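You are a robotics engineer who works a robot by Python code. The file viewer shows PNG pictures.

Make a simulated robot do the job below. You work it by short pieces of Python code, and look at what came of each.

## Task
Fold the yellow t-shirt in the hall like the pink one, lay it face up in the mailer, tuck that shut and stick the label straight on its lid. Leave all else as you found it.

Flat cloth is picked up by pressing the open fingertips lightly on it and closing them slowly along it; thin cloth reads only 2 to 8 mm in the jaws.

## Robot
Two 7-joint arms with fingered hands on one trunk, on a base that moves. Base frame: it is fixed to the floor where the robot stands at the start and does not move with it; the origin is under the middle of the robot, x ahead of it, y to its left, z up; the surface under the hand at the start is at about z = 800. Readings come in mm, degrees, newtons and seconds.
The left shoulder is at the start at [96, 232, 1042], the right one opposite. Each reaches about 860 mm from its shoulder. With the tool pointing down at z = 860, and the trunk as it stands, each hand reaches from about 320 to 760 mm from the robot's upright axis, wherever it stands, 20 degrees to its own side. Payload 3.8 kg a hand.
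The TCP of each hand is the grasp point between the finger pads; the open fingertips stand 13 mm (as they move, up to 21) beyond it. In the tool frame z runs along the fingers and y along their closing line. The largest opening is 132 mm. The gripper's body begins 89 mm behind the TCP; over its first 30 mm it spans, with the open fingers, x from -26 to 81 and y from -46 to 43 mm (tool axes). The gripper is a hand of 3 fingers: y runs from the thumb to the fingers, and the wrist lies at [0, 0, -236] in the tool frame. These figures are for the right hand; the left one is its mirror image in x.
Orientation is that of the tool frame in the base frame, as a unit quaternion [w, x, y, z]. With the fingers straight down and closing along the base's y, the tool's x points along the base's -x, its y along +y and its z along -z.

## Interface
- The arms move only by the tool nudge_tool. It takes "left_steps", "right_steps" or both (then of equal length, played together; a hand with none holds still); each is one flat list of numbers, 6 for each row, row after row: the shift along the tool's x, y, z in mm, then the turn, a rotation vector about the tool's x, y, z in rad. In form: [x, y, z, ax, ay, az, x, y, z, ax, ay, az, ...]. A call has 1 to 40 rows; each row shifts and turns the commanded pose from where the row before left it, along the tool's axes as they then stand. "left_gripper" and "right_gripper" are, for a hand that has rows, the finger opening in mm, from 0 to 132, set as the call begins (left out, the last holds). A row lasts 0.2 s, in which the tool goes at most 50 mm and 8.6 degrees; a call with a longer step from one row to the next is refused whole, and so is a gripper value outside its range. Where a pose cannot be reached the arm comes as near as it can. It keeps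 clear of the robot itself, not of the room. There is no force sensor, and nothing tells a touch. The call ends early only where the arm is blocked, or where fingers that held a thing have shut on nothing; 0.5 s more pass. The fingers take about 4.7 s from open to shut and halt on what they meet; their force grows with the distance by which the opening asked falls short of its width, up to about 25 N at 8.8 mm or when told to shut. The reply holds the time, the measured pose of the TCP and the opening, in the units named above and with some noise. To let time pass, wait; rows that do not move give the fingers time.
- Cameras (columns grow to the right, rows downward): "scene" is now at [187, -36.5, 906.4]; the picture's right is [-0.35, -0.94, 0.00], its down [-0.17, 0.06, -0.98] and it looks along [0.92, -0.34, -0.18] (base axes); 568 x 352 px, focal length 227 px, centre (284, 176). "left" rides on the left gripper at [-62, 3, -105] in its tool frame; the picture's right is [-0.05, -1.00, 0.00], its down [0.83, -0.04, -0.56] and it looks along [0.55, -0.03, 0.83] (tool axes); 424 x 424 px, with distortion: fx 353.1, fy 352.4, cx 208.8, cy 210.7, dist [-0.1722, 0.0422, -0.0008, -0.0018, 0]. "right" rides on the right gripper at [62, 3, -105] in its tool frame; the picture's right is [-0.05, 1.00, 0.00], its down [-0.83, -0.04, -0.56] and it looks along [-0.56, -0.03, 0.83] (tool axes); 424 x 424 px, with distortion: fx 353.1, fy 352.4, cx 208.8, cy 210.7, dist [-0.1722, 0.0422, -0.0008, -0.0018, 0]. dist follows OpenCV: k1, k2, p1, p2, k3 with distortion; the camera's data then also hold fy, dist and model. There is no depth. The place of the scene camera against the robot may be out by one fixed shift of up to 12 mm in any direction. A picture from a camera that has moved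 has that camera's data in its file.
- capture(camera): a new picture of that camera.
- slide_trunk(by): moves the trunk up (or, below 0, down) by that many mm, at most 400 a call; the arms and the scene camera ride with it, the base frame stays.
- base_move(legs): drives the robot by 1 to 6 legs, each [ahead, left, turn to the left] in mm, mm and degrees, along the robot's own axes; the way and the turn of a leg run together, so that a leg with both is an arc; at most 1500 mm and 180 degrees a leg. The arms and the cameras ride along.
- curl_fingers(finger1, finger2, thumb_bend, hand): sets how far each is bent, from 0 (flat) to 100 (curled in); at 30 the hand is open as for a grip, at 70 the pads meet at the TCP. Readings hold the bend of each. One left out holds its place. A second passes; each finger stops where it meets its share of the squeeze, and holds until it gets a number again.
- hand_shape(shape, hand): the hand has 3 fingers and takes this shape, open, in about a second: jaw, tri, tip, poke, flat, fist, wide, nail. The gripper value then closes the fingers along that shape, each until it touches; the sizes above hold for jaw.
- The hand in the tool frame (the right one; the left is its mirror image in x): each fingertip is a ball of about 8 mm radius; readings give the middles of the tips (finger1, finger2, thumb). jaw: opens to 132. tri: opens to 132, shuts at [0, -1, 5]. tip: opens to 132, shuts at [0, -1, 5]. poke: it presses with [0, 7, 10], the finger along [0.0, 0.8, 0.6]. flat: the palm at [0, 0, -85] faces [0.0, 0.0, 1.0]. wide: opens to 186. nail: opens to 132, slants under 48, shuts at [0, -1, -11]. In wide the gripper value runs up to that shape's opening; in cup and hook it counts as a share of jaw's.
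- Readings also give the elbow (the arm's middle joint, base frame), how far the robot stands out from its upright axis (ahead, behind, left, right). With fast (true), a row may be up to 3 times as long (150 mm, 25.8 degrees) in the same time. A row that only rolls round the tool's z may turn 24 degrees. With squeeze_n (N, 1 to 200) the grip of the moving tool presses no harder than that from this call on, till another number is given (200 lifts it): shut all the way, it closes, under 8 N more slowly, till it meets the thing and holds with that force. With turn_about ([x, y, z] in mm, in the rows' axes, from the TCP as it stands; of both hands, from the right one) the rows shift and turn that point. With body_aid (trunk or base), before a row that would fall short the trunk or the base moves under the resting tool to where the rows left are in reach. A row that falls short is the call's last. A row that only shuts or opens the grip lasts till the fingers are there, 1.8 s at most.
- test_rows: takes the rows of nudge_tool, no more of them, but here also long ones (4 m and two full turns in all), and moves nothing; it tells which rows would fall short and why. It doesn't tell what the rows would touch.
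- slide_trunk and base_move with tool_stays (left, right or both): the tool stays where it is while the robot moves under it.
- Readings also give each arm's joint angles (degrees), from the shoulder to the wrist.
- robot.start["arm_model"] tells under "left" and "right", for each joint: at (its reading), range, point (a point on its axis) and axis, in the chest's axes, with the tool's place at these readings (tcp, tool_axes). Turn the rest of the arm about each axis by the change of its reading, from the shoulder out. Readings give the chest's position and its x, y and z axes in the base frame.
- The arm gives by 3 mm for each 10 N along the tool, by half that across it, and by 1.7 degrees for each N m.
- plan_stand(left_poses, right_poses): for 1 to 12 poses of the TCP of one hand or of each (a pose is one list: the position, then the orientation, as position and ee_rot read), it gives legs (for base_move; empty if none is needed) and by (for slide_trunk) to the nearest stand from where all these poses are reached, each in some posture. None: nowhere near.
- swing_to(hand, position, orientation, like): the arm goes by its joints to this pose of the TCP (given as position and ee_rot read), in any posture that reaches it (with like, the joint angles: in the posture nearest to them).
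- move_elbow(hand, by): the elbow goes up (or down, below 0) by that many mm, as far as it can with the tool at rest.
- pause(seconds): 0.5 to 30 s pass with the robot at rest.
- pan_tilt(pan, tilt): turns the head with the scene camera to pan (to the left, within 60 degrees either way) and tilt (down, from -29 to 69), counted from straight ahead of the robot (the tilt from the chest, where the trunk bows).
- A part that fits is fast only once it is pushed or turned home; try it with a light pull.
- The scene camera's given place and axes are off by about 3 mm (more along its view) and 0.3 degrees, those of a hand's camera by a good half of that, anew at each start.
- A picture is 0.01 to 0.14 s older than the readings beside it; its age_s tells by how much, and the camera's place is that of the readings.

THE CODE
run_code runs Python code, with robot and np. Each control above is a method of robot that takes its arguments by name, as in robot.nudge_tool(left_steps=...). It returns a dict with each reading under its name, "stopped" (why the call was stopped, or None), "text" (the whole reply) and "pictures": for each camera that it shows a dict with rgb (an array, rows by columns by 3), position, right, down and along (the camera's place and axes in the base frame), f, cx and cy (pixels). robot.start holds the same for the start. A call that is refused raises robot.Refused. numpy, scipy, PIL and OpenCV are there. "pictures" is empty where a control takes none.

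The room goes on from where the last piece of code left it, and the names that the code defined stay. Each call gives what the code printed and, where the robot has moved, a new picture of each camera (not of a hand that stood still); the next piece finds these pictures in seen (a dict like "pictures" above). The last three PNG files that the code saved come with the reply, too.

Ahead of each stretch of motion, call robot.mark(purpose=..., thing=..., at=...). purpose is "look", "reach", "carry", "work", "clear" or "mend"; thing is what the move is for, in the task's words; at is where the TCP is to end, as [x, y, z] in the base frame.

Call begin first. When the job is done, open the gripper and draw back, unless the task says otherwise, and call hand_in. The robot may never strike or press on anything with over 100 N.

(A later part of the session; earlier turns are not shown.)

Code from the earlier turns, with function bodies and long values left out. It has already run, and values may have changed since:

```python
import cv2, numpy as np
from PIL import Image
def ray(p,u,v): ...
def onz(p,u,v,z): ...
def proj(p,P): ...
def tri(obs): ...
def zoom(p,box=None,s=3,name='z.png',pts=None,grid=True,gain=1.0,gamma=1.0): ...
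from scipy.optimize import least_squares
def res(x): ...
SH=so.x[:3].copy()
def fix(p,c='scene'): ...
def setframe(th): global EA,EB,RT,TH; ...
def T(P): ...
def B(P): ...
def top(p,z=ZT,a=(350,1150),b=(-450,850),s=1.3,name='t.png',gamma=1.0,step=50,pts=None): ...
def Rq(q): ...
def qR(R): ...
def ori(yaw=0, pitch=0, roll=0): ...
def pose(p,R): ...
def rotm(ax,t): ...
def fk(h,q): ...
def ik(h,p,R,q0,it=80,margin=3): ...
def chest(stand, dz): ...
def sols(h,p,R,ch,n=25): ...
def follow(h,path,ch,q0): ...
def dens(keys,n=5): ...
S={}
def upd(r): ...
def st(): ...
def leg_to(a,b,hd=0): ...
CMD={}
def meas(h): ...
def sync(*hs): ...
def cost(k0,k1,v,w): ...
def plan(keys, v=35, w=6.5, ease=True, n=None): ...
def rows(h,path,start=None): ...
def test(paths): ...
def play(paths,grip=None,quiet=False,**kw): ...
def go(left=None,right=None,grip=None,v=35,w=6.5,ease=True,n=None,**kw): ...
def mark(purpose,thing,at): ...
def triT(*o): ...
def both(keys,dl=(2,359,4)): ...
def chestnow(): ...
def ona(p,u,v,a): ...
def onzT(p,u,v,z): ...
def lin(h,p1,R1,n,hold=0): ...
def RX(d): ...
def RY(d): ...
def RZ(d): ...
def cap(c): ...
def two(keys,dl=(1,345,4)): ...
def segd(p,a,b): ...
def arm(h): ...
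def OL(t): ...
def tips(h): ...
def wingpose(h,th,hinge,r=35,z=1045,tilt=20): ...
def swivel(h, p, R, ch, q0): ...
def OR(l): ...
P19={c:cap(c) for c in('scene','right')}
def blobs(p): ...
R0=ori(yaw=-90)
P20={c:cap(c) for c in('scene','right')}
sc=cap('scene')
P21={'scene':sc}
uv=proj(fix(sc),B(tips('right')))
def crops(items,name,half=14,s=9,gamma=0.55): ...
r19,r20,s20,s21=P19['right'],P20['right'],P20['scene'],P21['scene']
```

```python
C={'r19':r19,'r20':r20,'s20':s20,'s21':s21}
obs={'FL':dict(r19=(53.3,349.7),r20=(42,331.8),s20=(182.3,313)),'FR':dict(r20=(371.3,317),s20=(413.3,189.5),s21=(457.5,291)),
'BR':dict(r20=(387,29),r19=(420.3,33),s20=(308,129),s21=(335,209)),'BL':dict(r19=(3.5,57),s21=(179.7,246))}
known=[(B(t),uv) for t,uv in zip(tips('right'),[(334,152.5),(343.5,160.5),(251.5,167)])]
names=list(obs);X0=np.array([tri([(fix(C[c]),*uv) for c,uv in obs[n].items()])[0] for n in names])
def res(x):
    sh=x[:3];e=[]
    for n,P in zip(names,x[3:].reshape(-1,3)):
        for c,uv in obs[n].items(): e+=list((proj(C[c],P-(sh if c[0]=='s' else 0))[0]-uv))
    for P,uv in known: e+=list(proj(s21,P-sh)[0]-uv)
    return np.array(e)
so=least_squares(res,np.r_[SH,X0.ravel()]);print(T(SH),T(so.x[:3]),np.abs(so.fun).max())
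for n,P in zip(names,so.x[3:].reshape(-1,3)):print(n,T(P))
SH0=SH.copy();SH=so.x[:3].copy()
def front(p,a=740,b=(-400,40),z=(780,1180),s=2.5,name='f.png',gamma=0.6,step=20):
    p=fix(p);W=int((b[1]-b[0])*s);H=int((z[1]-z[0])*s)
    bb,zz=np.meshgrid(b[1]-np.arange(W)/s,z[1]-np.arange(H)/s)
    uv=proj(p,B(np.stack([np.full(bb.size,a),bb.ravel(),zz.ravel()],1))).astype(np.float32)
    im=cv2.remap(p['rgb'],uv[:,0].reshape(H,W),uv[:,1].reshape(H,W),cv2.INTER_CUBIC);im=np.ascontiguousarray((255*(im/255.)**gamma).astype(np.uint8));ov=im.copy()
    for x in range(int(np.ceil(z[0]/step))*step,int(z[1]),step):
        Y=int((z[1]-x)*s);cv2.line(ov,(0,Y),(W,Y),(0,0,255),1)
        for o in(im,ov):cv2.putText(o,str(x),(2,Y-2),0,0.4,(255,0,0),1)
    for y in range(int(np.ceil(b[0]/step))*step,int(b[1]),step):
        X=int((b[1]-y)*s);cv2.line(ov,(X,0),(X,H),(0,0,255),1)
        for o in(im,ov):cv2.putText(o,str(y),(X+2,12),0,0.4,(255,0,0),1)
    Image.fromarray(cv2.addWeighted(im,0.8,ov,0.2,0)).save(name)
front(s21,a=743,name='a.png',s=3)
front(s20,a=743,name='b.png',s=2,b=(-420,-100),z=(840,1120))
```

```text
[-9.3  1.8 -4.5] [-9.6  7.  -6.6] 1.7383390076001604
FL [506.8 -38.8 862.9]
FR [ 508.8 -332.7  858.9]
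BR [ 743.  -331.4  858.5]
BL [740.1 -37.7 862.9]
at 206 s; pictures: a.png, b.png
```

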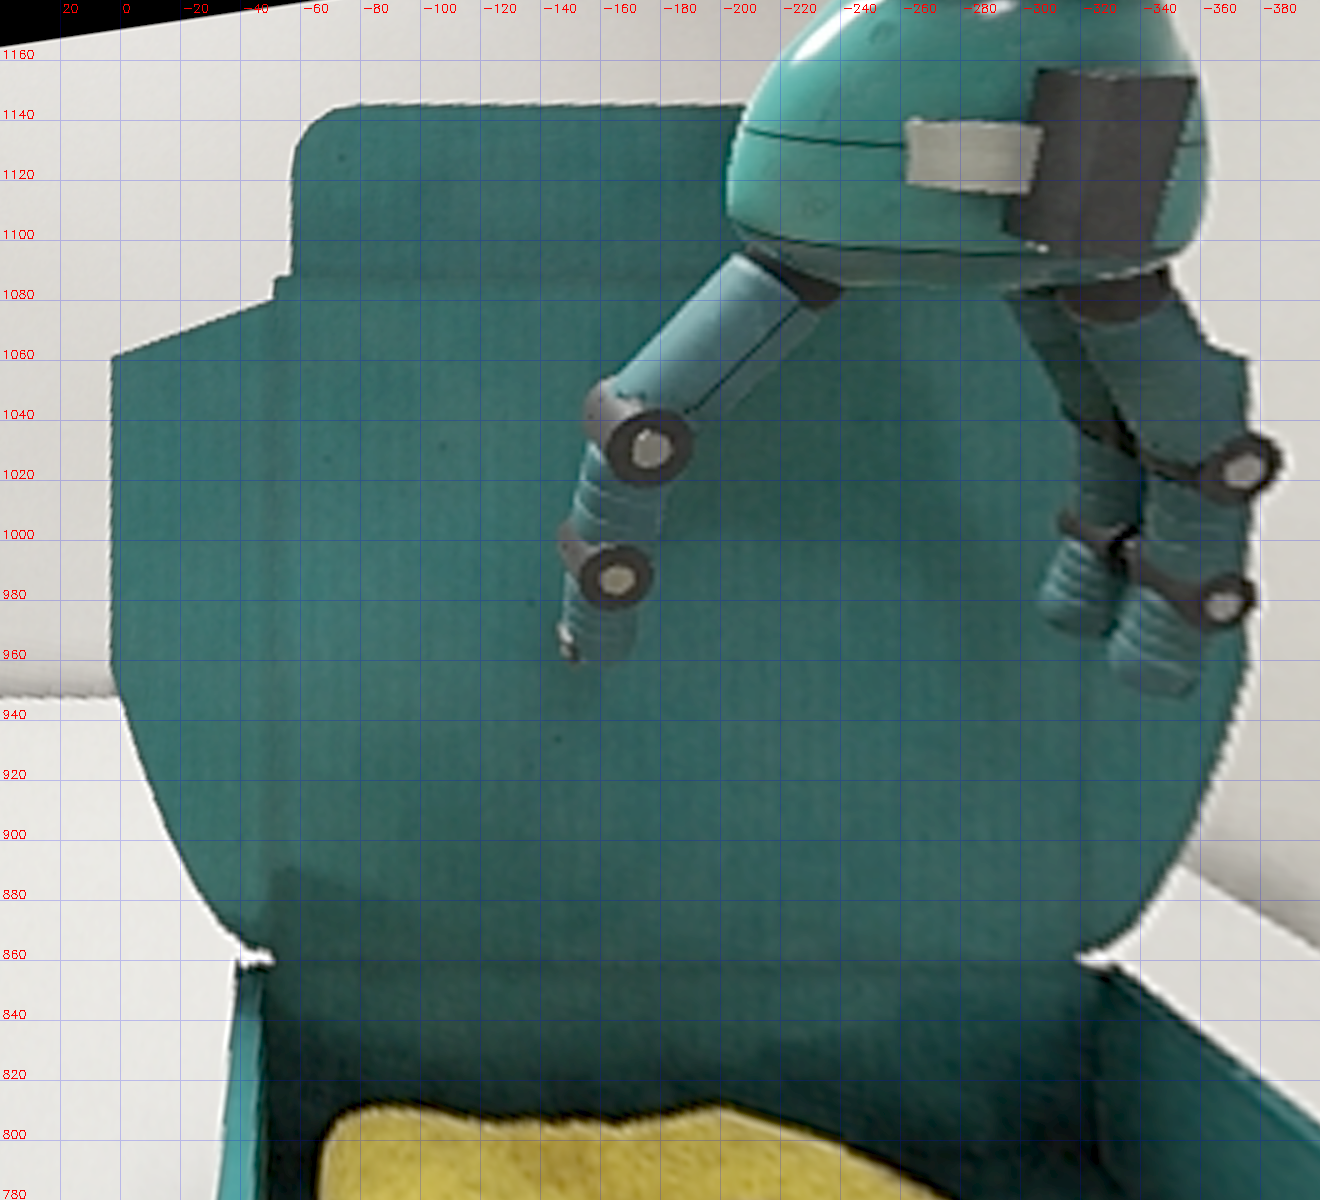

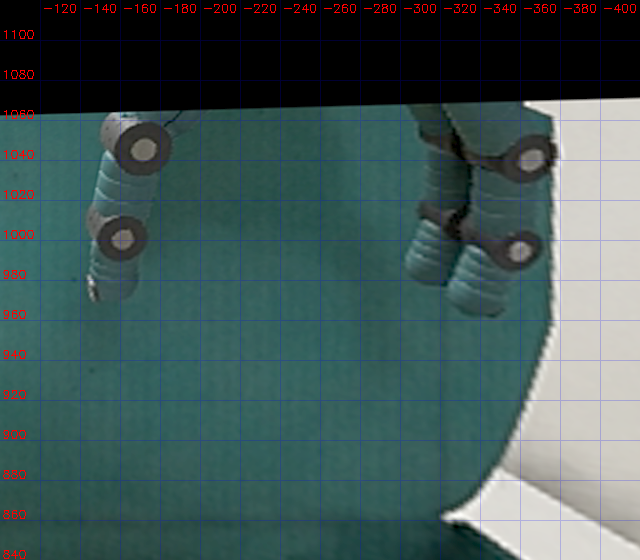

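```python
HL,HR=(743,-51),(743,-320)
def WP(h,th,dz=0,tilt=20,r=34):
    p,R=wingpose(h,th,HL if h=='left' else HR,r=r,z=1050+(3 if h=='left' else 0),tilt=tilt)
    return p-R[:,2]*dz,R
ch=chestnow()
for th0,tilt in[(0,20),(12,20),(12,12)]:
    ks=[([650,-260,1110],RY(-10)@ori(yaw=-60)),WP('right',th0,70,tilt),WP('right',th0,0,tilt)]+[WP('right',t,0,tilt) for t in(30,60,90,118)]
    o=follow('right',dens([CMD['right']]+ks),ch,S['right_joint angles'])
    print(th0,tilt)
    for q,e,pts in o[4::5]: print('  R',q.round(),round(e,1),pts[3].round(),pts[5].round())
ks=[WP('left',0,70),WP('left',0,0)]+[WP('left',t) for t in(30,60,90,118)]
o=follow('left',dens([CMD['left']]+ks),ch,S['left_joint angles'])
for q,e,pts in o[4::5]: print('  L',q.round(),round(e,1),pts[3].round())
```

```text
0 20
  R [109.  56. -78.  94. -77.  86. -78.] 0.0 [ 370. -437. 1313.] [ 609. -260. 1343.]
  R [  96.   47.  -57.   52.  -79.   99. -163.] 52.3 [ 405. -425. 1247.] [ 691. -426. 1335.]
  R [  89.   46.  -59.   51.  -77.   95. -163.] 53.3 [ 420. -410. 1166.] [ 702. -439. 1264.]
  R [  83.   45.  -44.   61.  -91.   96. -138.] 0.0 [ 400. -436. 1184.] [ 686. -419. 1272.]
  R [ 79.  50. -44.  80. -97.  90. -97.] 0.0 [ 373. -460. 1174.] [ 644. -377. 1272.]
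  R [  80.   49.  -47.   90. -107.   93.  -58.] 0.0 [ 379. -455. 1176.] [ 628. -320. 1272.]
  R [  84.   43.  -50.   88. -114.  100.  -26.] 0.0 [ 407. -428. 1180.] [ 642. -266. 1272.]
12 20
  R [109.  56. -78.  94. -77.  86. -78.] 0.0 [ 370. -437. 1313.] [ 609. -260. 1343.]
  R [  97.   39.  -46.   34.  -90.  106. -168.] 4.5 [ 431. -392. 1246.] [ 709. -453. 1338.]
  R [  89.   38.  -47.   42.  -90.  101. -164.] 0.0 [ 430. -400. 1203.] [ 719. -432. 1272.]
  R [  83.   45.  -45.   61.  -90.   95. -138.] 0.0 [ 400. -436. 1185.] [ 686. -419. 1272.]
  R [ 79.  51. -44.  80. -97.  90. -97.] 0.0 [ 373. -461. 1175.] [ 644. -377. 1272.]
  R [  80.   50.  -47.   90. -106.   92.  -58.] 0.0 [ 379. -456. 1177.] [ 628. -320. 1272.]
  R [  84.   43.  -50.   88. -114.  100.  -26.] 0.0 [ 407. -428. 1182.] [ 642. -266. 1272.]
12 12
  R [109.  56. -78.  94. -77.  86. -78.] 0.0 [ 370. -437. 1313.] [ 609. -260. 1343.]
  R [ 106.   39.  -74.   33.  -72.  101. -168.] 0.1 [ 435. -374. 1281.] [ 723. -416. 1350.]
  R [  99.   41.  -75.   44.  -73.   93. -163.] 0.3 [ 429. -395. 1247.] [ 726. -401. 1281.]
  R [  98.   48.  -75.   58.  -73.   87. -138.] 0.0 [ 406. -424. 1251.] [ 701. -392. 1281.]
  R [ 99.  53. -78.  73. -77.  80. -99.] 0.0 [ 384. -443. 1264.] [ 671. -362. 1281.]
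  R [103.  53. -82.  80. -81.  79. -61.] 0.0 [ 385. -438. 1278.] [ 660. -320. 1281.]
  R [106.  49. -86.  80. -84.  81. -29.] 0.0 [ 402. -415. 1288.] [ 670. -281. 1281.]
  L [  82.   60.  -42.   94.  -81.   96. -106.] 0.0 [ 632.  334. 1212.]
  L [  77.   56.  -45.   96.  -87.   90. -106.] 0.2 [ 634.  326. 1179.]
  L [ 78.  58. -48. 108. -96.  89. -66.] 0.0 [ 634.  329. 1186.]
  L [  83.   52.  -52.  111. -104.   97.  -28.] 0.0 [ 642.  294. 1193.]
  L [  88.   43.  -56.  105. -108.  107.    4.] 0.0 [ 648.  237. 1199.]
  L [  94.   36.  -61.   93. -105.  112.   29.] 0.0 [ 645.  188. 1215.]
at 206 s; pictures: none, as the robot has not moved
```

```python
def WP(h,th,dz=0,tilt=14,r=32):
    p,R=wingpose(h,th,HL if h=='left' else HR,r=r,z=1053+(3 if h=='left' else 0),tilt=tilt)
    return p-R[:,2]*dz,R
def WPre(h,dz):
    p,_=WP(h,0,dz);return p,WP(h,12)[1]
kr=[([635,-270,1085],RY(-8)@ori(yaw=-62)),([655,-362,1115],WP('right',30)[1]),WPre('right',48)]
kl=[([755,170,1145],RX(-5)@ori(yaw=4)),([748,50,1130],RX(-11)@ori(yaw=9)),WPre('left',48)]
pa=plan({'left':kl,'right':kr},v=28)
o=follow('right',pa['right'],chestnow(),S['right_joint angles']);mb=min(p[3][1] for q,e,p in o);print(mb,max(e for q,e,p in o))
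t=robot.test_rows(left_steps=rows('left',pa['left']),right_steps=rows('right',pa['right']))['text'];print(t)
if t.startswith('every') and mb>-470:
    mark('reach','mailer',WP('right',0)[0]);r=play(pa,grip={'left':30,'right':30})
```

```text
-474.5926475998621 1.4104956881939794
every row is in reach
left fingertips at the last pose, as now bent (base frame): [[703.0, -322.0, 1100.0], [708.0, -299.0, 1095.0], [650.0, -299.0, 1098.0]]
right fingertips at the last pose, as now bent (base frame): [[595.0, -655.0, 1096.0], [581.0, -675.0, 1091.0], [485.0, -592.0, 1095.0]]
at 206 s; pictures: scene
```

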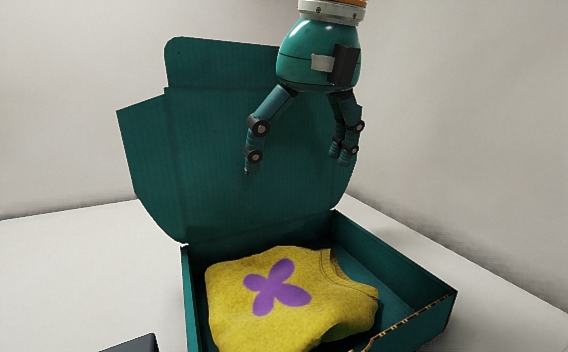

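```python
print('table corner',onzT(s20,511,209,799))
kr=[([650,-262,1085],RY(-4)@ori(yaw=-62)),([695,-345,1118],RX(5)@ori(yaw=-28)),WPre('right',48)]
pa=plan({'left':kl,'right':kr},v=26)
o=follow('right',pa['right'],chestnow(),S['right_joint angles']);mb=min(p[3][1] for q,e,p in o);print(mb,max(e for q,e,p in o))
t=robot.test_rows(left_steps=rows('left',pa['left']),right_steps=rows('right',pa['right']))['text'];print(t)
if t.startswith('every') and mb>-462:
    mark('reach','mailer',WP('right',0)[0]);r=play(pa,grip={'left':30,'right':30})
```

```text
table corner [ 434.3 -504.5  799. ]
-433.86035988236654 1.2158305216329246
every row is in reach
left fingertips at the last pose, as now bent (base frame): [[703.0, -322.0, 1101.0], [708.0, -299.0, 1095.0], [650.0, -299.0, 1099.0]]
right fingertips at the last pose, as now bent (base frame): [[595.0, -655.0, 1096.0], [582.0, -675.0, 1091.0], [485.0, -592.0, 1095.0]]
left [ 742.8   -8.3 1102.6] z [0.05, -0.24, -0.97] y [0.98, 0.21, -0.0] w 30.7 elb [ 632.7  317.5 1245.9] q [91.4, 59.5, -56.7, 93.9, -80.8, 91.9, -92.1]
right [ 742.5 -363.2 1099. ] z [0.05, 0.24, -0.97] y [0.98, -0.21, 0.0] w 30.7 elb [ 442.2 -367.2 1266.9] q [103.7, 36.7, -72.0, 29.3, -73.2, 99.4, -170.2]
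base [219.7  14.7] -19.8 trunk [-481.0, 0.0] t 209.9 stopped None
left err [-0.2 -0.9  0. ] 0.2 tips [[-12.4, 23.1, 5.1], [11.3, 23.2, 5.5], [-0.3, -24.1, 4.4]]
right err [-0.5  0.5 -0.6] 0.3 tips [[12.5, 22.3, 4.5], [-12.1, 22.8, 4.9], [0.4, -23.9, 4.2]]
at 210 s; pictures: scene, right, left
```

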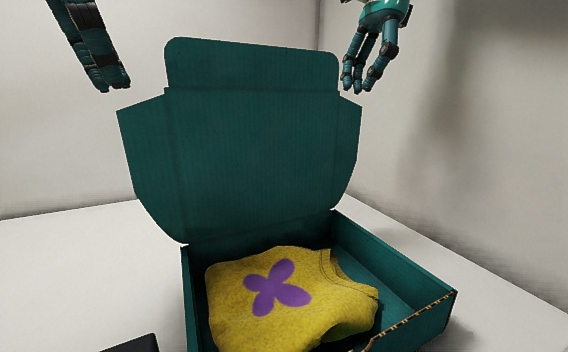

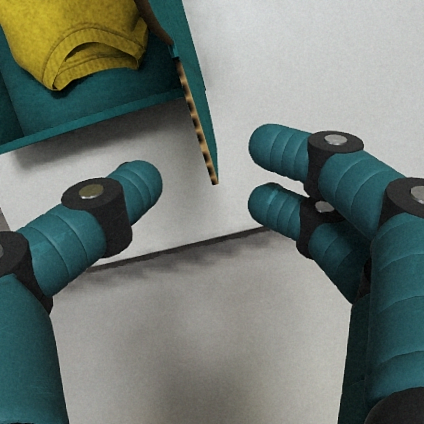

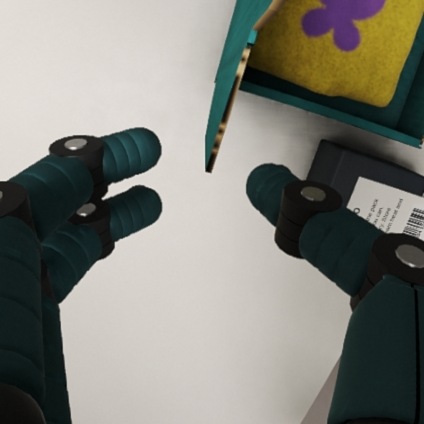

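```python
P22=dict(seen);s22=P22['scene']
print('R outer',onzT(P22['right'],215,184,1061),'R crease',onzT(P22['right'],178,61,1080),triT((P22['right'],215,184),(s22,362,106)))
print('L outer',onzT(P22['left'],208,171,1064),'L crease',onzT(P22['left'],249,46,1083),triT((P22['left'],208,171),(s22,116,110.5)))
zoom(P22['right'],(120,0,260,200),s=4,name='a.png',gamma=0.7);zoom(P22['left'],(170,0,310,200),s=4,name='b.png',gamma=0.7)
```

```text
R outer [ 742.3 -371.9 1061. ] R crease [ 742.2 -317.9 1080. ] (array([ 741.2, -373. , 1061.1]), [1.6, 1.6])
L outer [ 741.1   -6.2 1064. ] L crease [ 739.9  -59.7 1083. ] (array([ 740.2,   -1.6, 1060.6]), [3.8, 3.8])
at 210 s; pictures: a.png, b.png
```

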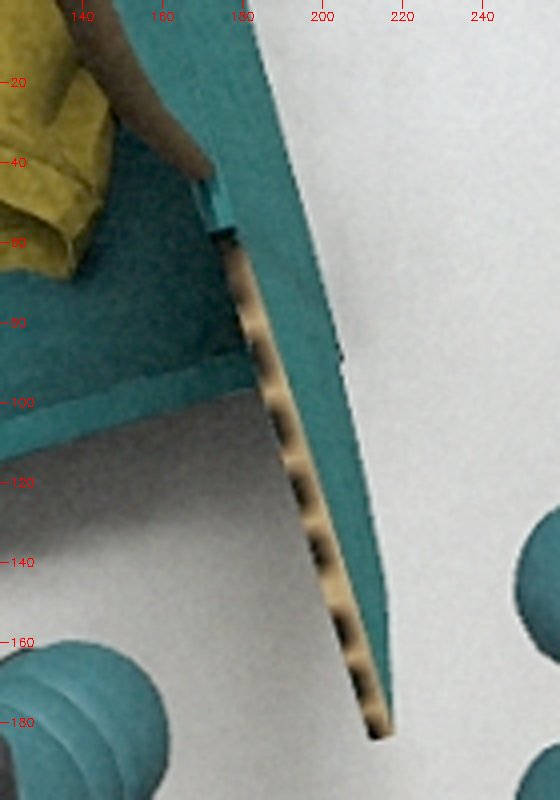

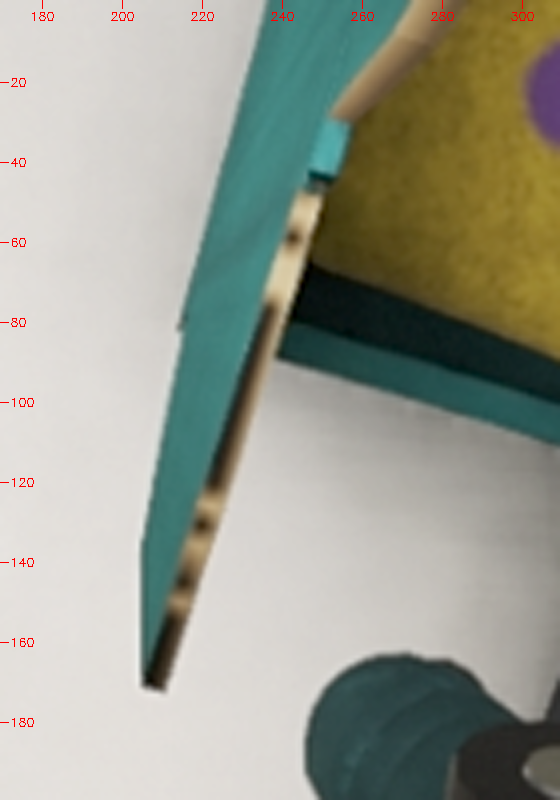

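```python
HL,HR=(740.5,-59),(742,-318)
def WD(h):
    p,_=WP(h,5);return p,WP(h,12)[1]
mark('reach','mailer',WD('right')[0])
r=go(left=[WD('left')],right=[WD('right')],v=15,grip={'left':16,'right':16},quiet=True)
r=play({h:lin(h,*WP(h,12),3,2) for h in('left','right')},grip={'left':1,'right':1},squeeze_n=8)
mark('work','mailer',WP('right',60)[0])
r=play({h:[WP(h,t) for t in(15,21,28,35,42,49,55,60)] for h in('left','right')})
```

```text
left [ 733.9  -28.2 1055.7] z [0.05, -0.24, -0.97] y [0.98, 0.21, -0.0] w 0.7 elb [ 638.1  307.9 1223.1] q [87.8, 56.8, -58.8, 96.7, -84.9, 87.4, -89.1]
right [ 735.4 -349.3 1052. ] z [0.05, 0.24, -0.97] y [0.98, -0.2, 0.0] w 0.0 elb [ 426.4 -399.2 1242.2] q [97.8, 41.7, -71.5, 44.9, -73.3, 93.0, -162.5]
base [219.7  14.7] -19.8 trunk [-481.0, 0.0] t 212.8 stopped None
left err [ 0.1 -0.5 -0.3] 0.3 tips [[-12.7, 5.1, 4.1], [11.8, 8.6, 5.0], [0.1, -9.1, 3.9]]
right err [ 0. -0. -1.] 0.4 tips [[12.2, 6.5, 5.1], [-11.8, 10.0, 6.4], [0.1, -7.9, 3.7]]
left [ 712.8  -41.1 1055.2] z [0.2, -0.12, -0.97] y [0.5, 0.87, 0.0] w 1.9 elb [ 642.6  280.7 1236.8] q [92.6, 53.0, -63.0, 104.0, -93.5, 91.8, -29.5]
right [ 713.4 -337.3 1051.8] z [0.21, 0.12, -0.97] y [0.5, -0.87, -0.0] w 0.0 elb [ 377.9 -449.7 1260.9] q [98.2, 54.8, -76.6, 75.3, -77.6, 78.9, -97.8]
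base [219.6  14.7] -19.8 trunk [-481.0, 0.0] t 214.8 stopped None
left err [ 0.   1.9 -0.8] 0.4 tips [[-11.6, 5.6, 4.8], [11.9, 10.8, 6.2], [0.3, -7.9, 2.5]]
right err [-0.9 -3.3 -1.2] 0.3 tips [[11.8, 6.6, 4.4], [-12.5, 11.8, 5.9], [0.1, -6.0, 3.7]]
at 215 s; pictures: scene, right, left
```

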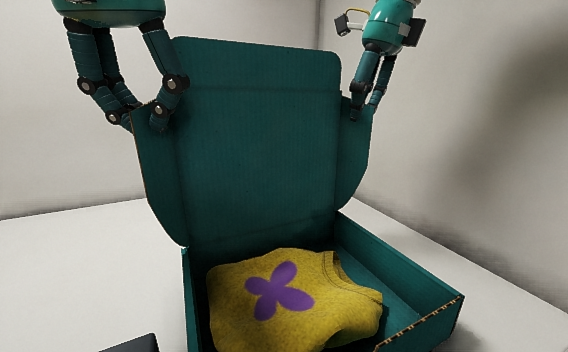

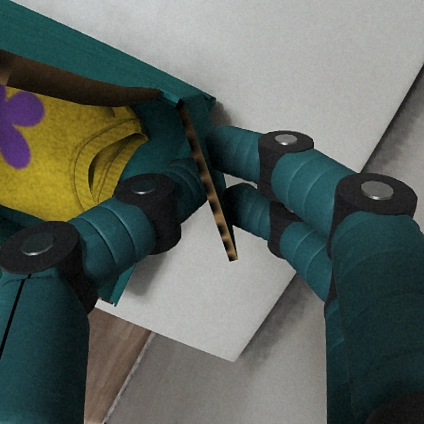

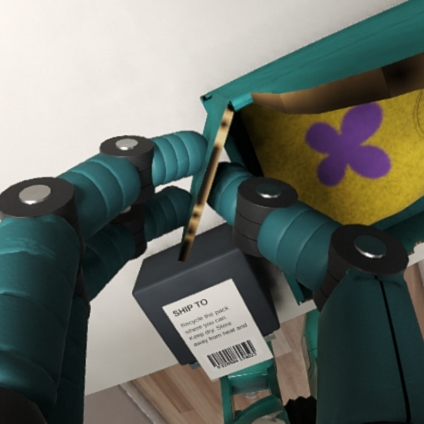

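```python
def wing(h,uo,uc,P=None):
    p=(P or seen)[h];dz=3 if h=='left' else 0
    o,c=onzT(p,*uo,1061+dz),onzT(p,*uc,1080+dz);d=o-c
    print(h,'outer',o,'crease',c,'len',round(np.hypot(*d[:2]),1),'angle',round(np.degrees(np.arctan2(-d[0],d[1]*(1 if h=='left' else -1))),1))
wing('right',(234,261),(182,104));wing('left',(182,260),(231,110))
print(onzT(seen['scene'],464,297,859),onzT(s22,457.5,291,859),onzT(seen['scene'],181.5,248,861),onzT(s22,179.7,246,861))
```

```text
right outer [ 696.9 -355.5 1061. ] crease [ 737.7 -318.1 1080. ] len 55.3 angle 47.5
left outer [ 696.9  -23.  1064. ] crease [ 736.   -59.1 1083. ] len 53.2 angle 47.3
[ 500.3 -329.   859. ] [ 508.6 -331.9  859. ] [734.7 -40.9 861. ] [741.7 -38.6 861. ]
at 215 s; pictures: none, as the robot has not moved
```

```python
HL,HR=(737.5,-59),(739,-318)
def WQ(h,th,lag=13,tilt=14,dz=0):
    p,_=WP(h,th-lag,dz,tilt);return p,WP(h,th,0,tilt)[1]
seq=[(64,9,14),(70,12,14),(77,13,14),(84,13,14),(91,13,14),(98,13,16),(105,13,18),(112,13,20),(119,13,22),(124,13,23),(127,13,24)]
pa={h:[WQ(h,*s) for s in seq] for h in('left','right')}
o=follow('right',pa['right'],chestnow(),S['right_joint angles']);mb=min(p[3][1] for q,e,p in o);print(mb,max(e for q,e,p in o))
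t=robot.test_rows(left_steps=rows('left',pa['left']),right_steps=rows('right',pa['right']))['text'];print(t)
if t.startswith('every') and mb>-462:
    mark('work','mailer',pa['right'][-1][0]);r=play(pa)
```

```text
-450.2299984517812 0.28218172660670376
every row is in reach
left fingertips at the last pose, as now bent (base frame): [[632.0, -340.0, 1056.0], [610.0, -340.0, 1046.0], [624.0, -356.0, 1053.0]]
right fingertips at the last pose, as now bent (base frame): [[530.0, -577.0, 1053.0], [515.0, -561.0, 1042.0], [535.0, -561.0, 1049.0]]
left [ 708.2  -71.9 1055.9] z [0.32, 0.25, -0.91] y [-0.6, 0.8, 0.0] w 0.7 elb [ 626.9  168.  1295. ] q [109.7, 36.4, -83.7, 90.2, -91.0, 99.9, 40.9]
right [ 709.1 -305.3 1052.5] z [0.32, -0.24, -0.91] y [-0.6, -0.8, 0.0] w 0.0 elb [ 392.3 -423.6 1295. ] q [106.7, 51.0, -87.0, 92.2, -97.1, 79.3, -8.0]
base [219.6  14.7] -19.8 trunk [-481.0, 0.0] t 217.5 stopped None
left err [-0.1  0.1 -0.1] 0.1 tips [[-11.8, 5.1, 4.1], [11.9, 10.8, 5.7], [0.7, -8.4, 4.1]]
right err [-0.6 -0.3 -0.5] 0.3 tips [[11.8, 6.6, 4.4], [-12.1, 10.2, 6.1], [0.1, -7.3, 3.8]]
at 218 s; pictures: scene, right, left
```

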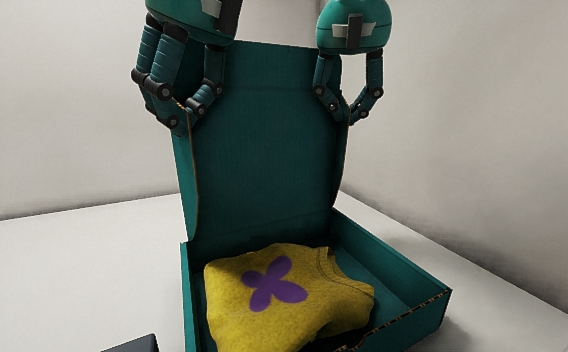

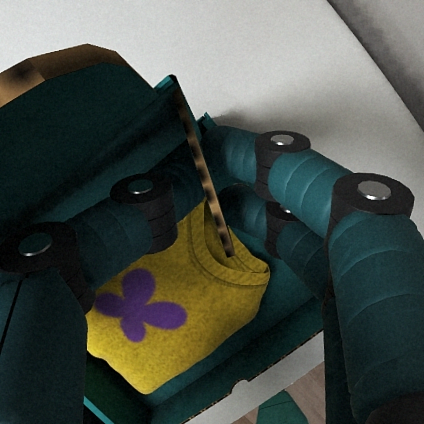

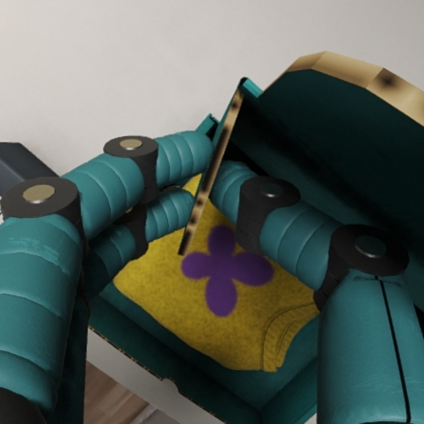

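```python
wing('right',(231,255),(176,88));wing('left',(183,253),(240,91))
mark('work','mailer',WQ('right',92,4,20)[0])
seq=[(121,11,24),(114,9,23),(107,7,22),(100,5,21),(95,4,20),(92,4,20),(92,4,20)]
r=play({h:[WQ(h,*s) for s in seq] for h in('left','right')},grip={'left':40,'right':40})
```

```text
right outer [ 688.3 -297.9 1061. ] crease [ 737.5 -318.1 1080. ] len 53.1 angle 112.3
left outer [ 686.8  -77.9 1064. ] crease [ 734.9  -59.3 1083. ] len 51.5 angle 111.2
left [ 705.9  -58.  1055.9] z [0.34, 0.01, -0.94] y [-0.03, 1.0, 0.0] w 41.4 elb [ 634.8  237.9 1291.1] q [105.9, 48.3, -79.5, 104.4, -94.3, 89.4, 10.1]
right [ 706.7 -318.5 1052.6] z [0.34, -0.01, -0.94] y [-0.04, -1.0, -0.0] w 40.0 elb [ 362.2 -457.2 1278.2] q [101.2, 58.3, -81.4, 90.8, -88.0, 71.6, -52.2]
base [219.6  14.7] -19.8 trunk [-481.0, 0.0] t 219.5 stopped None
left err [ 0.4 -0.2 -0.1] 0.1 tips [[-12.1, 28.3, 4.6], [12.2, 29.9, 5.3], [-0.1, -28.7, 3.6]]
right err [-0.3  0.6 -0.4] 0.2 tips [[11.9, 27.8, 5.5], [-11.8, 30.3, 5.4], [-0.3, -28.7, 4.2]]
at 220 s; pictures: scene, right, left
```

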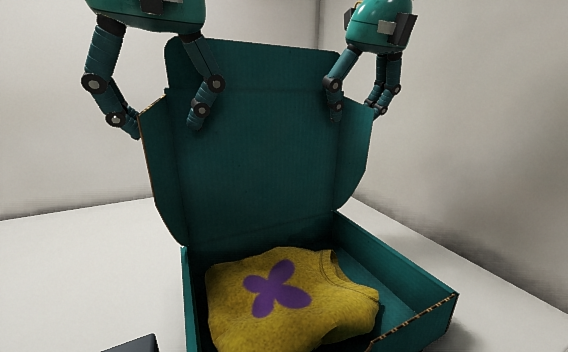

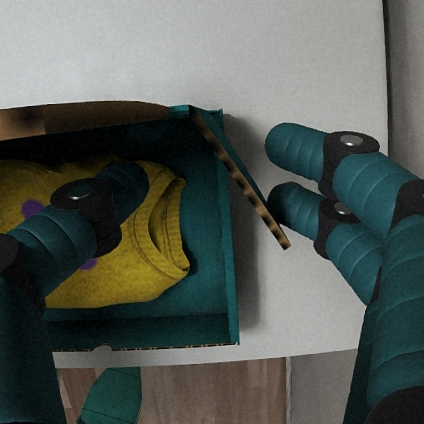

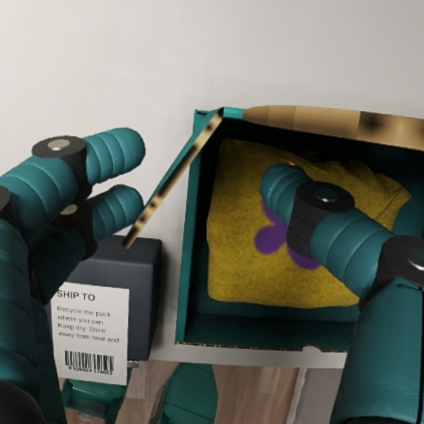

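```python
P23=dict(seen)
wing('right',(287,247),(194,114));wing('left',(127,247),(218,117))
for h in('left','right'):print(h,tips(h))
zoom(P23['right'],(160,80,330,280),s=5,name='a.png',gamma=0.6);zoom(P23['left'],(90,80,260,280),s=5,name='b.png',gamma=0.6)
print(onzT(P23['scene'],460,294,859),onzT(P23['scene'],181,247,861))
```

```text
right outer [ 686.5 -344.  1061. ] crease [ 731.7 -317.9 1080. ] len 52.2 angle 60.1
left outer [ 685.4  -32.1 1064. ] crease [ 729.4  -57.9 1083. ] len 51.0 angle 59.6
left [[ 717.8  -29.3 1055.7]
 [ 695.2  -28.5 1046.8]
 [ 708.2  -86.7 1052.5]]
right [[ 718.8 -346.8 1051.4]
 [ 696.4 -348.4 1043.4]
 [ 708.9 -289.9 1048.6]]
[ 505.1 -330.6  859. ] [739.  -40.2 861. ]
at 220 s; pictures: a.png, b.png
```

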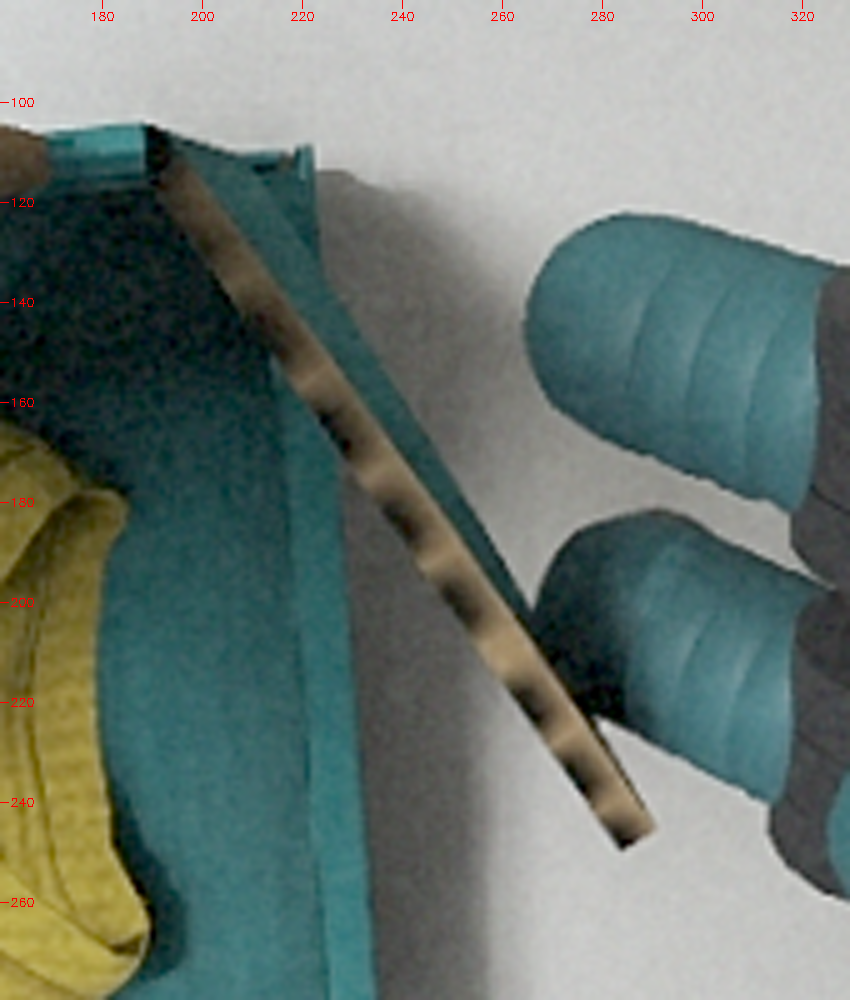

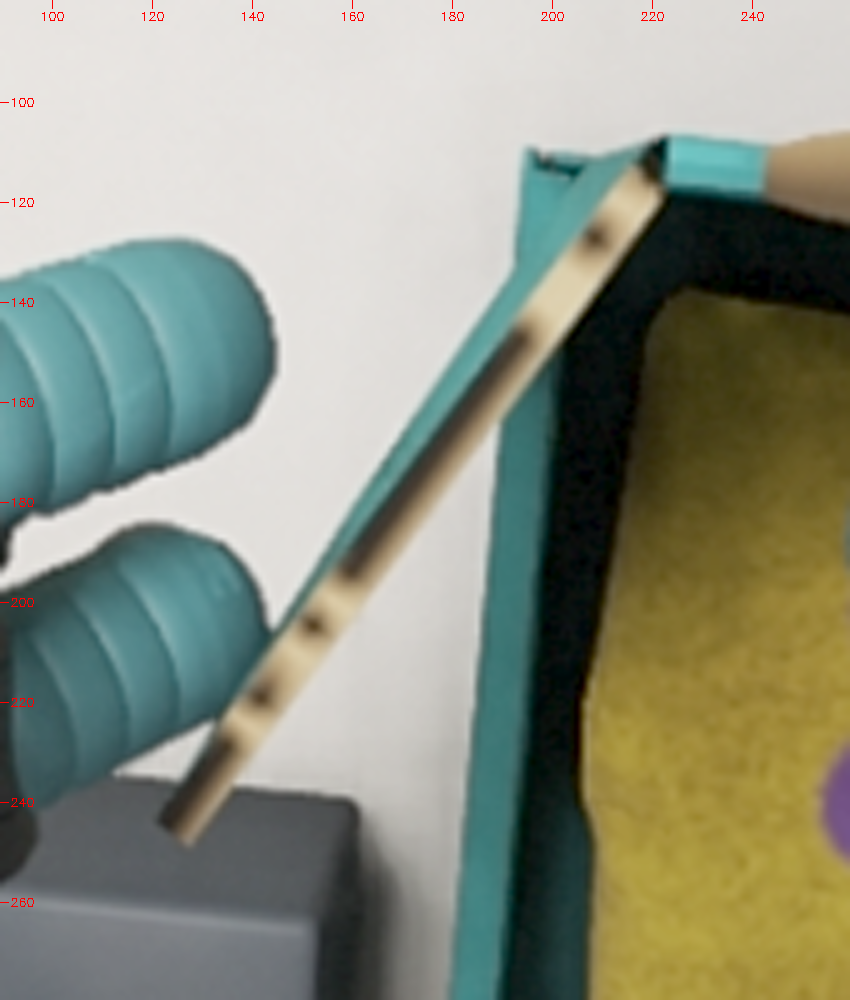

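```python
mark('clear','mailer',meas('right')[0])
r=play({h:[CMD[h]]*8 for h in('left','right')},grip={'left':90,'right':90})
```

```text
left [ 705.8  -58.3 1056. ] z [0.34, 0.01, -0.94] y [-0.04, 1.0, 0.0] w 88.8 elb [ 634.8  237.9 1291.1] q [105.9, 48.3, -79.5, 104.4, -94.3, 89.4, 10.2]
right [ 706.7 -318.7 1052.6] z [0.34, -0.01, -0.94] y [-0.04, -1.0, -0.0] w 88.4 elb [ 362.2 -457.2 1278.2] q [101.2, 58.3, -81.4, 90.8, -88.0, 71.6, -52.2]
base [219.7  14.7] -19.8 trunk [-481.0, 0.0] t 222.3 stopped None
left err [ 0.3 -0.4  0. ] 0.1 tips [[-12.3, 53.0, 5.7], [12.4, 53.0, 5.1], [-0.5, -54.0, 4.1]]
right err [-0.3  0.4 -0.4] 0.3 tips [[11.9, 52.7, 4.8], [-11.8, 52.9, 4.5], [0.2, -53.9, 4.8]]
at 222 s; pictures: scene, right, left
```

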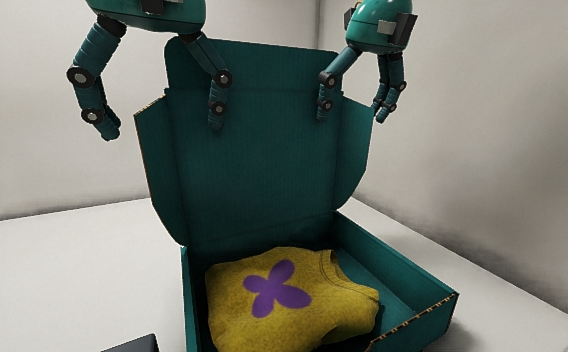

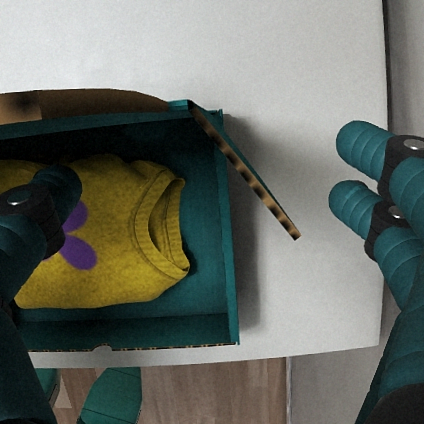

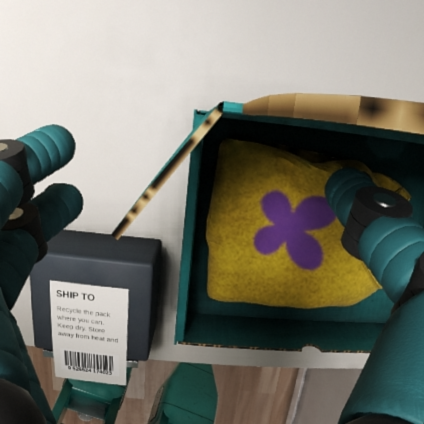

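```python
P24=dict(seen)
wing('right',(297,237),(192,108));wing('left',(116,237),(219,112))
print('flap top R',onzT(P24['right'],20,105,1145),'L',onzT(P24['left'],400,112,1148))
```

```text
right outer [ 689.7 -347.6 1061. ] crease [ 733.3 -317.8 1080. ] len 52.9 angle 55.6
left outer [ 688.5  -28.5 1064. ] crease [ 730.7  -58.3 1083. ] len 51.6 angle 54.8
flap top R [ 731.7 -307.7 1145. ] L [ 729.7  -70.  1148. ]
at 222 s; pictures: none, as the robot has not moved
```

```python
Rw_r=RX(13)@ori(yaw=-8)
kr=[([688,-320,1105],WP('right',92,0,16)[1]),([690,-352,1112],RZ(-62)@RX(10)@ori()),([700,-385,1100],RZ(-30)@RX(10)@ori()),([700,-392,1075],RX(10)@ori(yaw=-15))]
kl=[([686,-58,1110],WP('left',92,0,18)[1]),([680,-75,1170],WP('left',65,0,12)[1]),([705,-110,1190],WP('left',28,0,5)[1]),([730,-125,1180],ori(pitch=2))]
pa=plan({'left':kl,'right':kr},v=24)
for h in pa:
    o=follow(h,pa[h],chestnow(),S[h+'_joint angles']);print(h,min(p[3][1] for q,e,p in o),max(e for q,e,p in o),o[-1][0])
mb=min(p[3][1] for q,e,p in o)
t=robot.test_rows(left_steps=rows('left',pa['left']),right_steps=rows('right',pa['right']))['text'];print(t)
if t.startswith('every') and mb>-466:
    mark('reach','mailer',[730,-125,1138]);r=play(pa,grip={'left':26,'right':3})
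```

```text
left 135.45315568367678 0.2138524977157225 [ 114.3   31.   -68.3   56.3  -79.3  106.9 -108. ]
right -456.81992929181814 0.20856238463975166 [  99.8   47.9  -74.8   49.3  -72.8   97.4 -160.2]
every row is in reach
left fingertips at the last pose, as now bent (base frame): [[663.0, -438.0, 1177.0], [673.0, -416.0, 1177.0], [570.0, -385.0, 1174.0]]
right fingertips at the last pose, as now bent (base frame): [[535.0, -661.0, 1069.0], [520.0, -680.0, 1065.0], [444.0, -604.0, 1072.0]]
left [ 729.6 -125.5 1179.8] z [0.03, 0.01, -1.0] y [1.0, -0.0, 0.03] w 24.8 elb [ 607.5  135.4 1328.1] q [116.2, 31.4, -72.1, 56.2, -76.2, 105.4, -108.6]
right [ 699.8 -392.2 1074. ] z [-0.0, 0.17, -0.98] y [0.97, -0.25, -0.04] w 3.3 elb [ 405.  -422.4 1260. ] q [99.6, 48.1, -74.1, 49.7, -73.2, 97.6, -160.2]
base [219.7  14.7] -19.8 trunk [-481.0, 0.0] t 226.8 stopped None
left err [-0.4 -0.5 -0.2] 0.4 tips [[-12.3, 20.0, 4.6], [11.9, 21.1, 5.1], [-1.0, -21.3, 4.0]]
right err [-0.2 -0.2 -1. ] 0.2 tips [[12.1, 8.9, 5.5], [-12.1, 9.2, 4.8], [-0.2, -9.6, 4.1]]
at 227 s; pictures: scene, right, left
```

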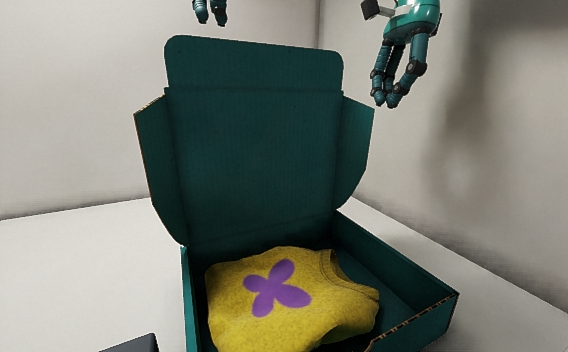

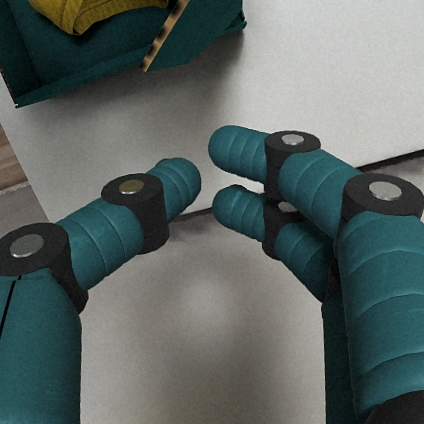

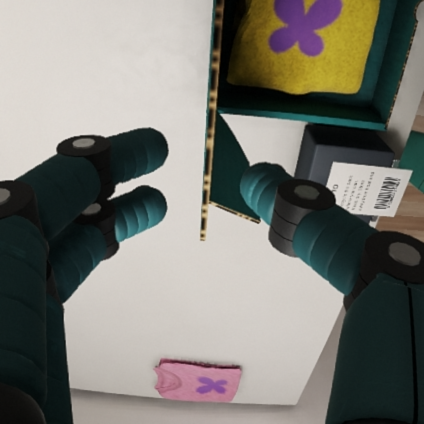

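```python
lf=seen['left'];print(onzT(lf,208,150,1148),onzT(lf,218,20,1148))
HLf=np.array([737.5,863.])
def lidpt(H,phi,s,d=0):
    f=np.radians(phi);return H+s*np.array([-np.cos(f),np.sin(f)])+d*np.array([-np.sin(f),-np.cos(f)])
def flappt(H,phi,psi,r,off=0):
    e=np.radians(phi-psi);return lidpt(H,phi,227)+r*np.array([-np.cos(e),np.sin(e)])+off*np.array([np.sin(e),np.cos(e)])
def FP(phi,psi,p,r=43,b=-125):
    q=flappt(HLf,phi,psi,r);R=ori(pitch=p);return np.array([q[0],b,q[1]])-R[:,2]*4.5,R
print(FP(88.4,0,2)[0])
seq=[(88.4,0,2),(89,8,16),(92,30,34),(96,60,50),(100,92,62),(103,122,70)]
ks=[FP(*s) for s in seq]
CM=dict(CMD);CMD['left']=ks[0];pf=plan({'left':ks[1:]},v=10,w=6);CMD.update(CM)
o=follow('left',dens([CMD['left'],ks[0]])+pf['left'],chestnow(),S['left_joint angles'])
for q,e,pts in o[4::3]+o[-1:]: print(q,round(e,1),pts[3],pts[5])
print(robot.test_rows(left_steps=rows('left',[ks[0]]+pf['left']))['text'])
```

```text
[ 730.4 -126.7 1148. ] [ 729.1 -177.6 1148. ]
[ 729.8 -125.  1137.4]
[ 112.    33.1  -72.9   62.7  -77.4  101.1 -105.3] 0.1 [ 619.1  147.8 1306.6] [ 721.6 -125.1 1373.7]
[113.6  36.8 -75.3  77.6 -85.1  96.  -95.6] 0.0 [ 619.3  166.5 1318.9] [ 667.1 -125.  1365.9]
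[116.2  38.5 -80.6  93.9 -98.7  92.8 -81.4] 0.0 [ 615.3  173.6 1332.2] [ 597.  -125.  1332.5]
[ 117.6   36.   -88.4  105.5 -115.1   94.7  -66.7] 0.0 [ 611.7  159.  1333. ] [ 542.2 -125.  1269.5]
[ 116.2   30.9  -97.3  109.3 -129.8   99.1  -55.7] 0.0 [ 611.7  133.2 1314.5] [ 520.7 -125.  1193.9]
[ 114.4   27.9 -102.3  108.4 -136.9  101.   -51.6] 0.1 [ 612.5  119.9 1298.4] [ 521.5 -125.  1152.6]
[ 114.4   27.9 -102.3  108.4 -136.9  101.   -51.6] 0.1 [ 612.5  119.9 1298.4] [ 521.5 -125.  1152.6]
every row is in reach
left fingertips at the last pose, as now bent (base frame): [[638.0, -427.0, 1089.0], [648.0, -405.0, 1090.0], [628.0, -410.0, 1049.0]]
at 227 s; pictures: scene
```

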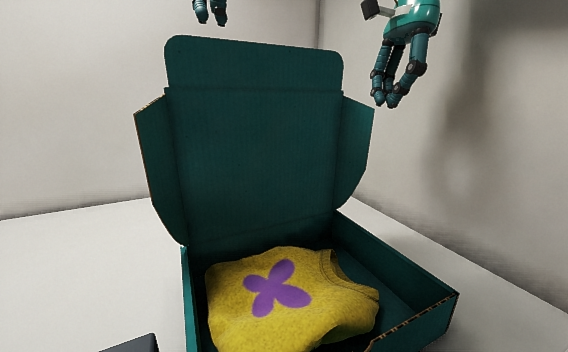

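```python
mark('reach','mailer',ks[0][0])
r=go(left=[ks[0]],v=14,grip={'left':14},quiet=True)
r=play({'left':[ks[0]]*4},grip={'left':1},squeeze_n=6,quiet=True)
mark('work','mailer',ks[3][0])
r=go(left=ks[1:4],v=10,w=6)
```

```text
left [ 721.5 -126.1 1123.1] z [0.77, -0.01, -0.64] y [0.64, 0.0, 0.77] w 1.1 elb [ 612.4  159.3 1332.9] q [117.4, 36.2, -87.3, 105.6, -115.6, 95.5, -66.9]
right [ 699.2 -391.9 1073.3] z [-0.0, 0.18, -0.98] y [0.97, -0.25, -0.05] w 3.3 elb [ 405.  -422.7 1259.1] q [99.6, 48.0, -74.1, 49.6, -73.2, 97.6, -160.2]
base [219.7  14.7] -19.8 trunk [-481.0, 0.0] t 232.3 stopped None
left err [-1.5 -1.1  6.2] 0.6 tips [[-11.0, 13.7, 6.9], [12.0, 13.2, 6.0], [0.1, -2.6, 0.9]]
at 232 s; pictures: scene, left
```

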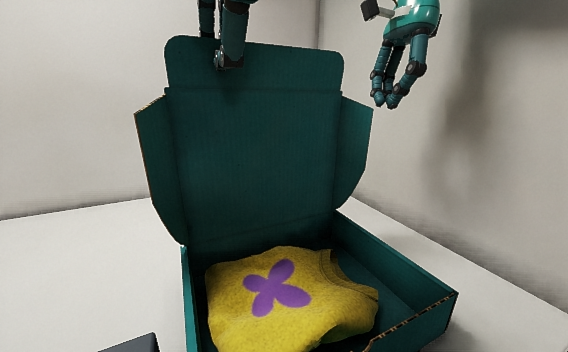

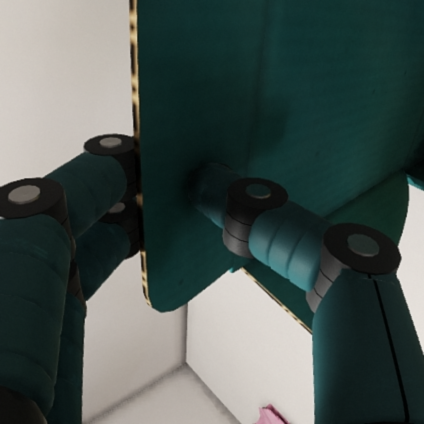

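```python
P25=dict(seen);lf=P25['left'];sc=P25['scene']
def onb(p,u,v,b):
    o,d=ray(fix(p),u,v);o,d=T(o),T(d);return o+d*(b-o[1])/d[1]
print('ear',onb(lf,231,268,-58),'corner start',onb(lf,146,288,-88),'side',onb(lf,190,300,-64),'wing tip',onb(lf,310,335,-28))
print('scene ear',onb(sc,164,88,-51),'R',onb(sc,343,91,-320))
print(tips('left'))
zoom(lf,(100,100,424,424),s=3,name='a.png',gamma=0.55);zoom(sc,(120,10,400,140),s=5,name='b.png',gamma=0.55)
```

```text
ear [ 738.6  -58.  1087.5] corner start [ 727.1  -88.  1146. ] side [ 729.3  -64.  1122.5] wing tip [ 692.9  -28.  1065.2]
scene ear [ 783.3  -51.  1088.5] R [ 730.8 -320.  1086.6]
[[ 735.5 -137.1 1129.3]
 [ 734.6 -114.1 1129.4]
 [ 720.5 -126.  1120.5]]
at 232 s; pictures: a.png, b.png
```

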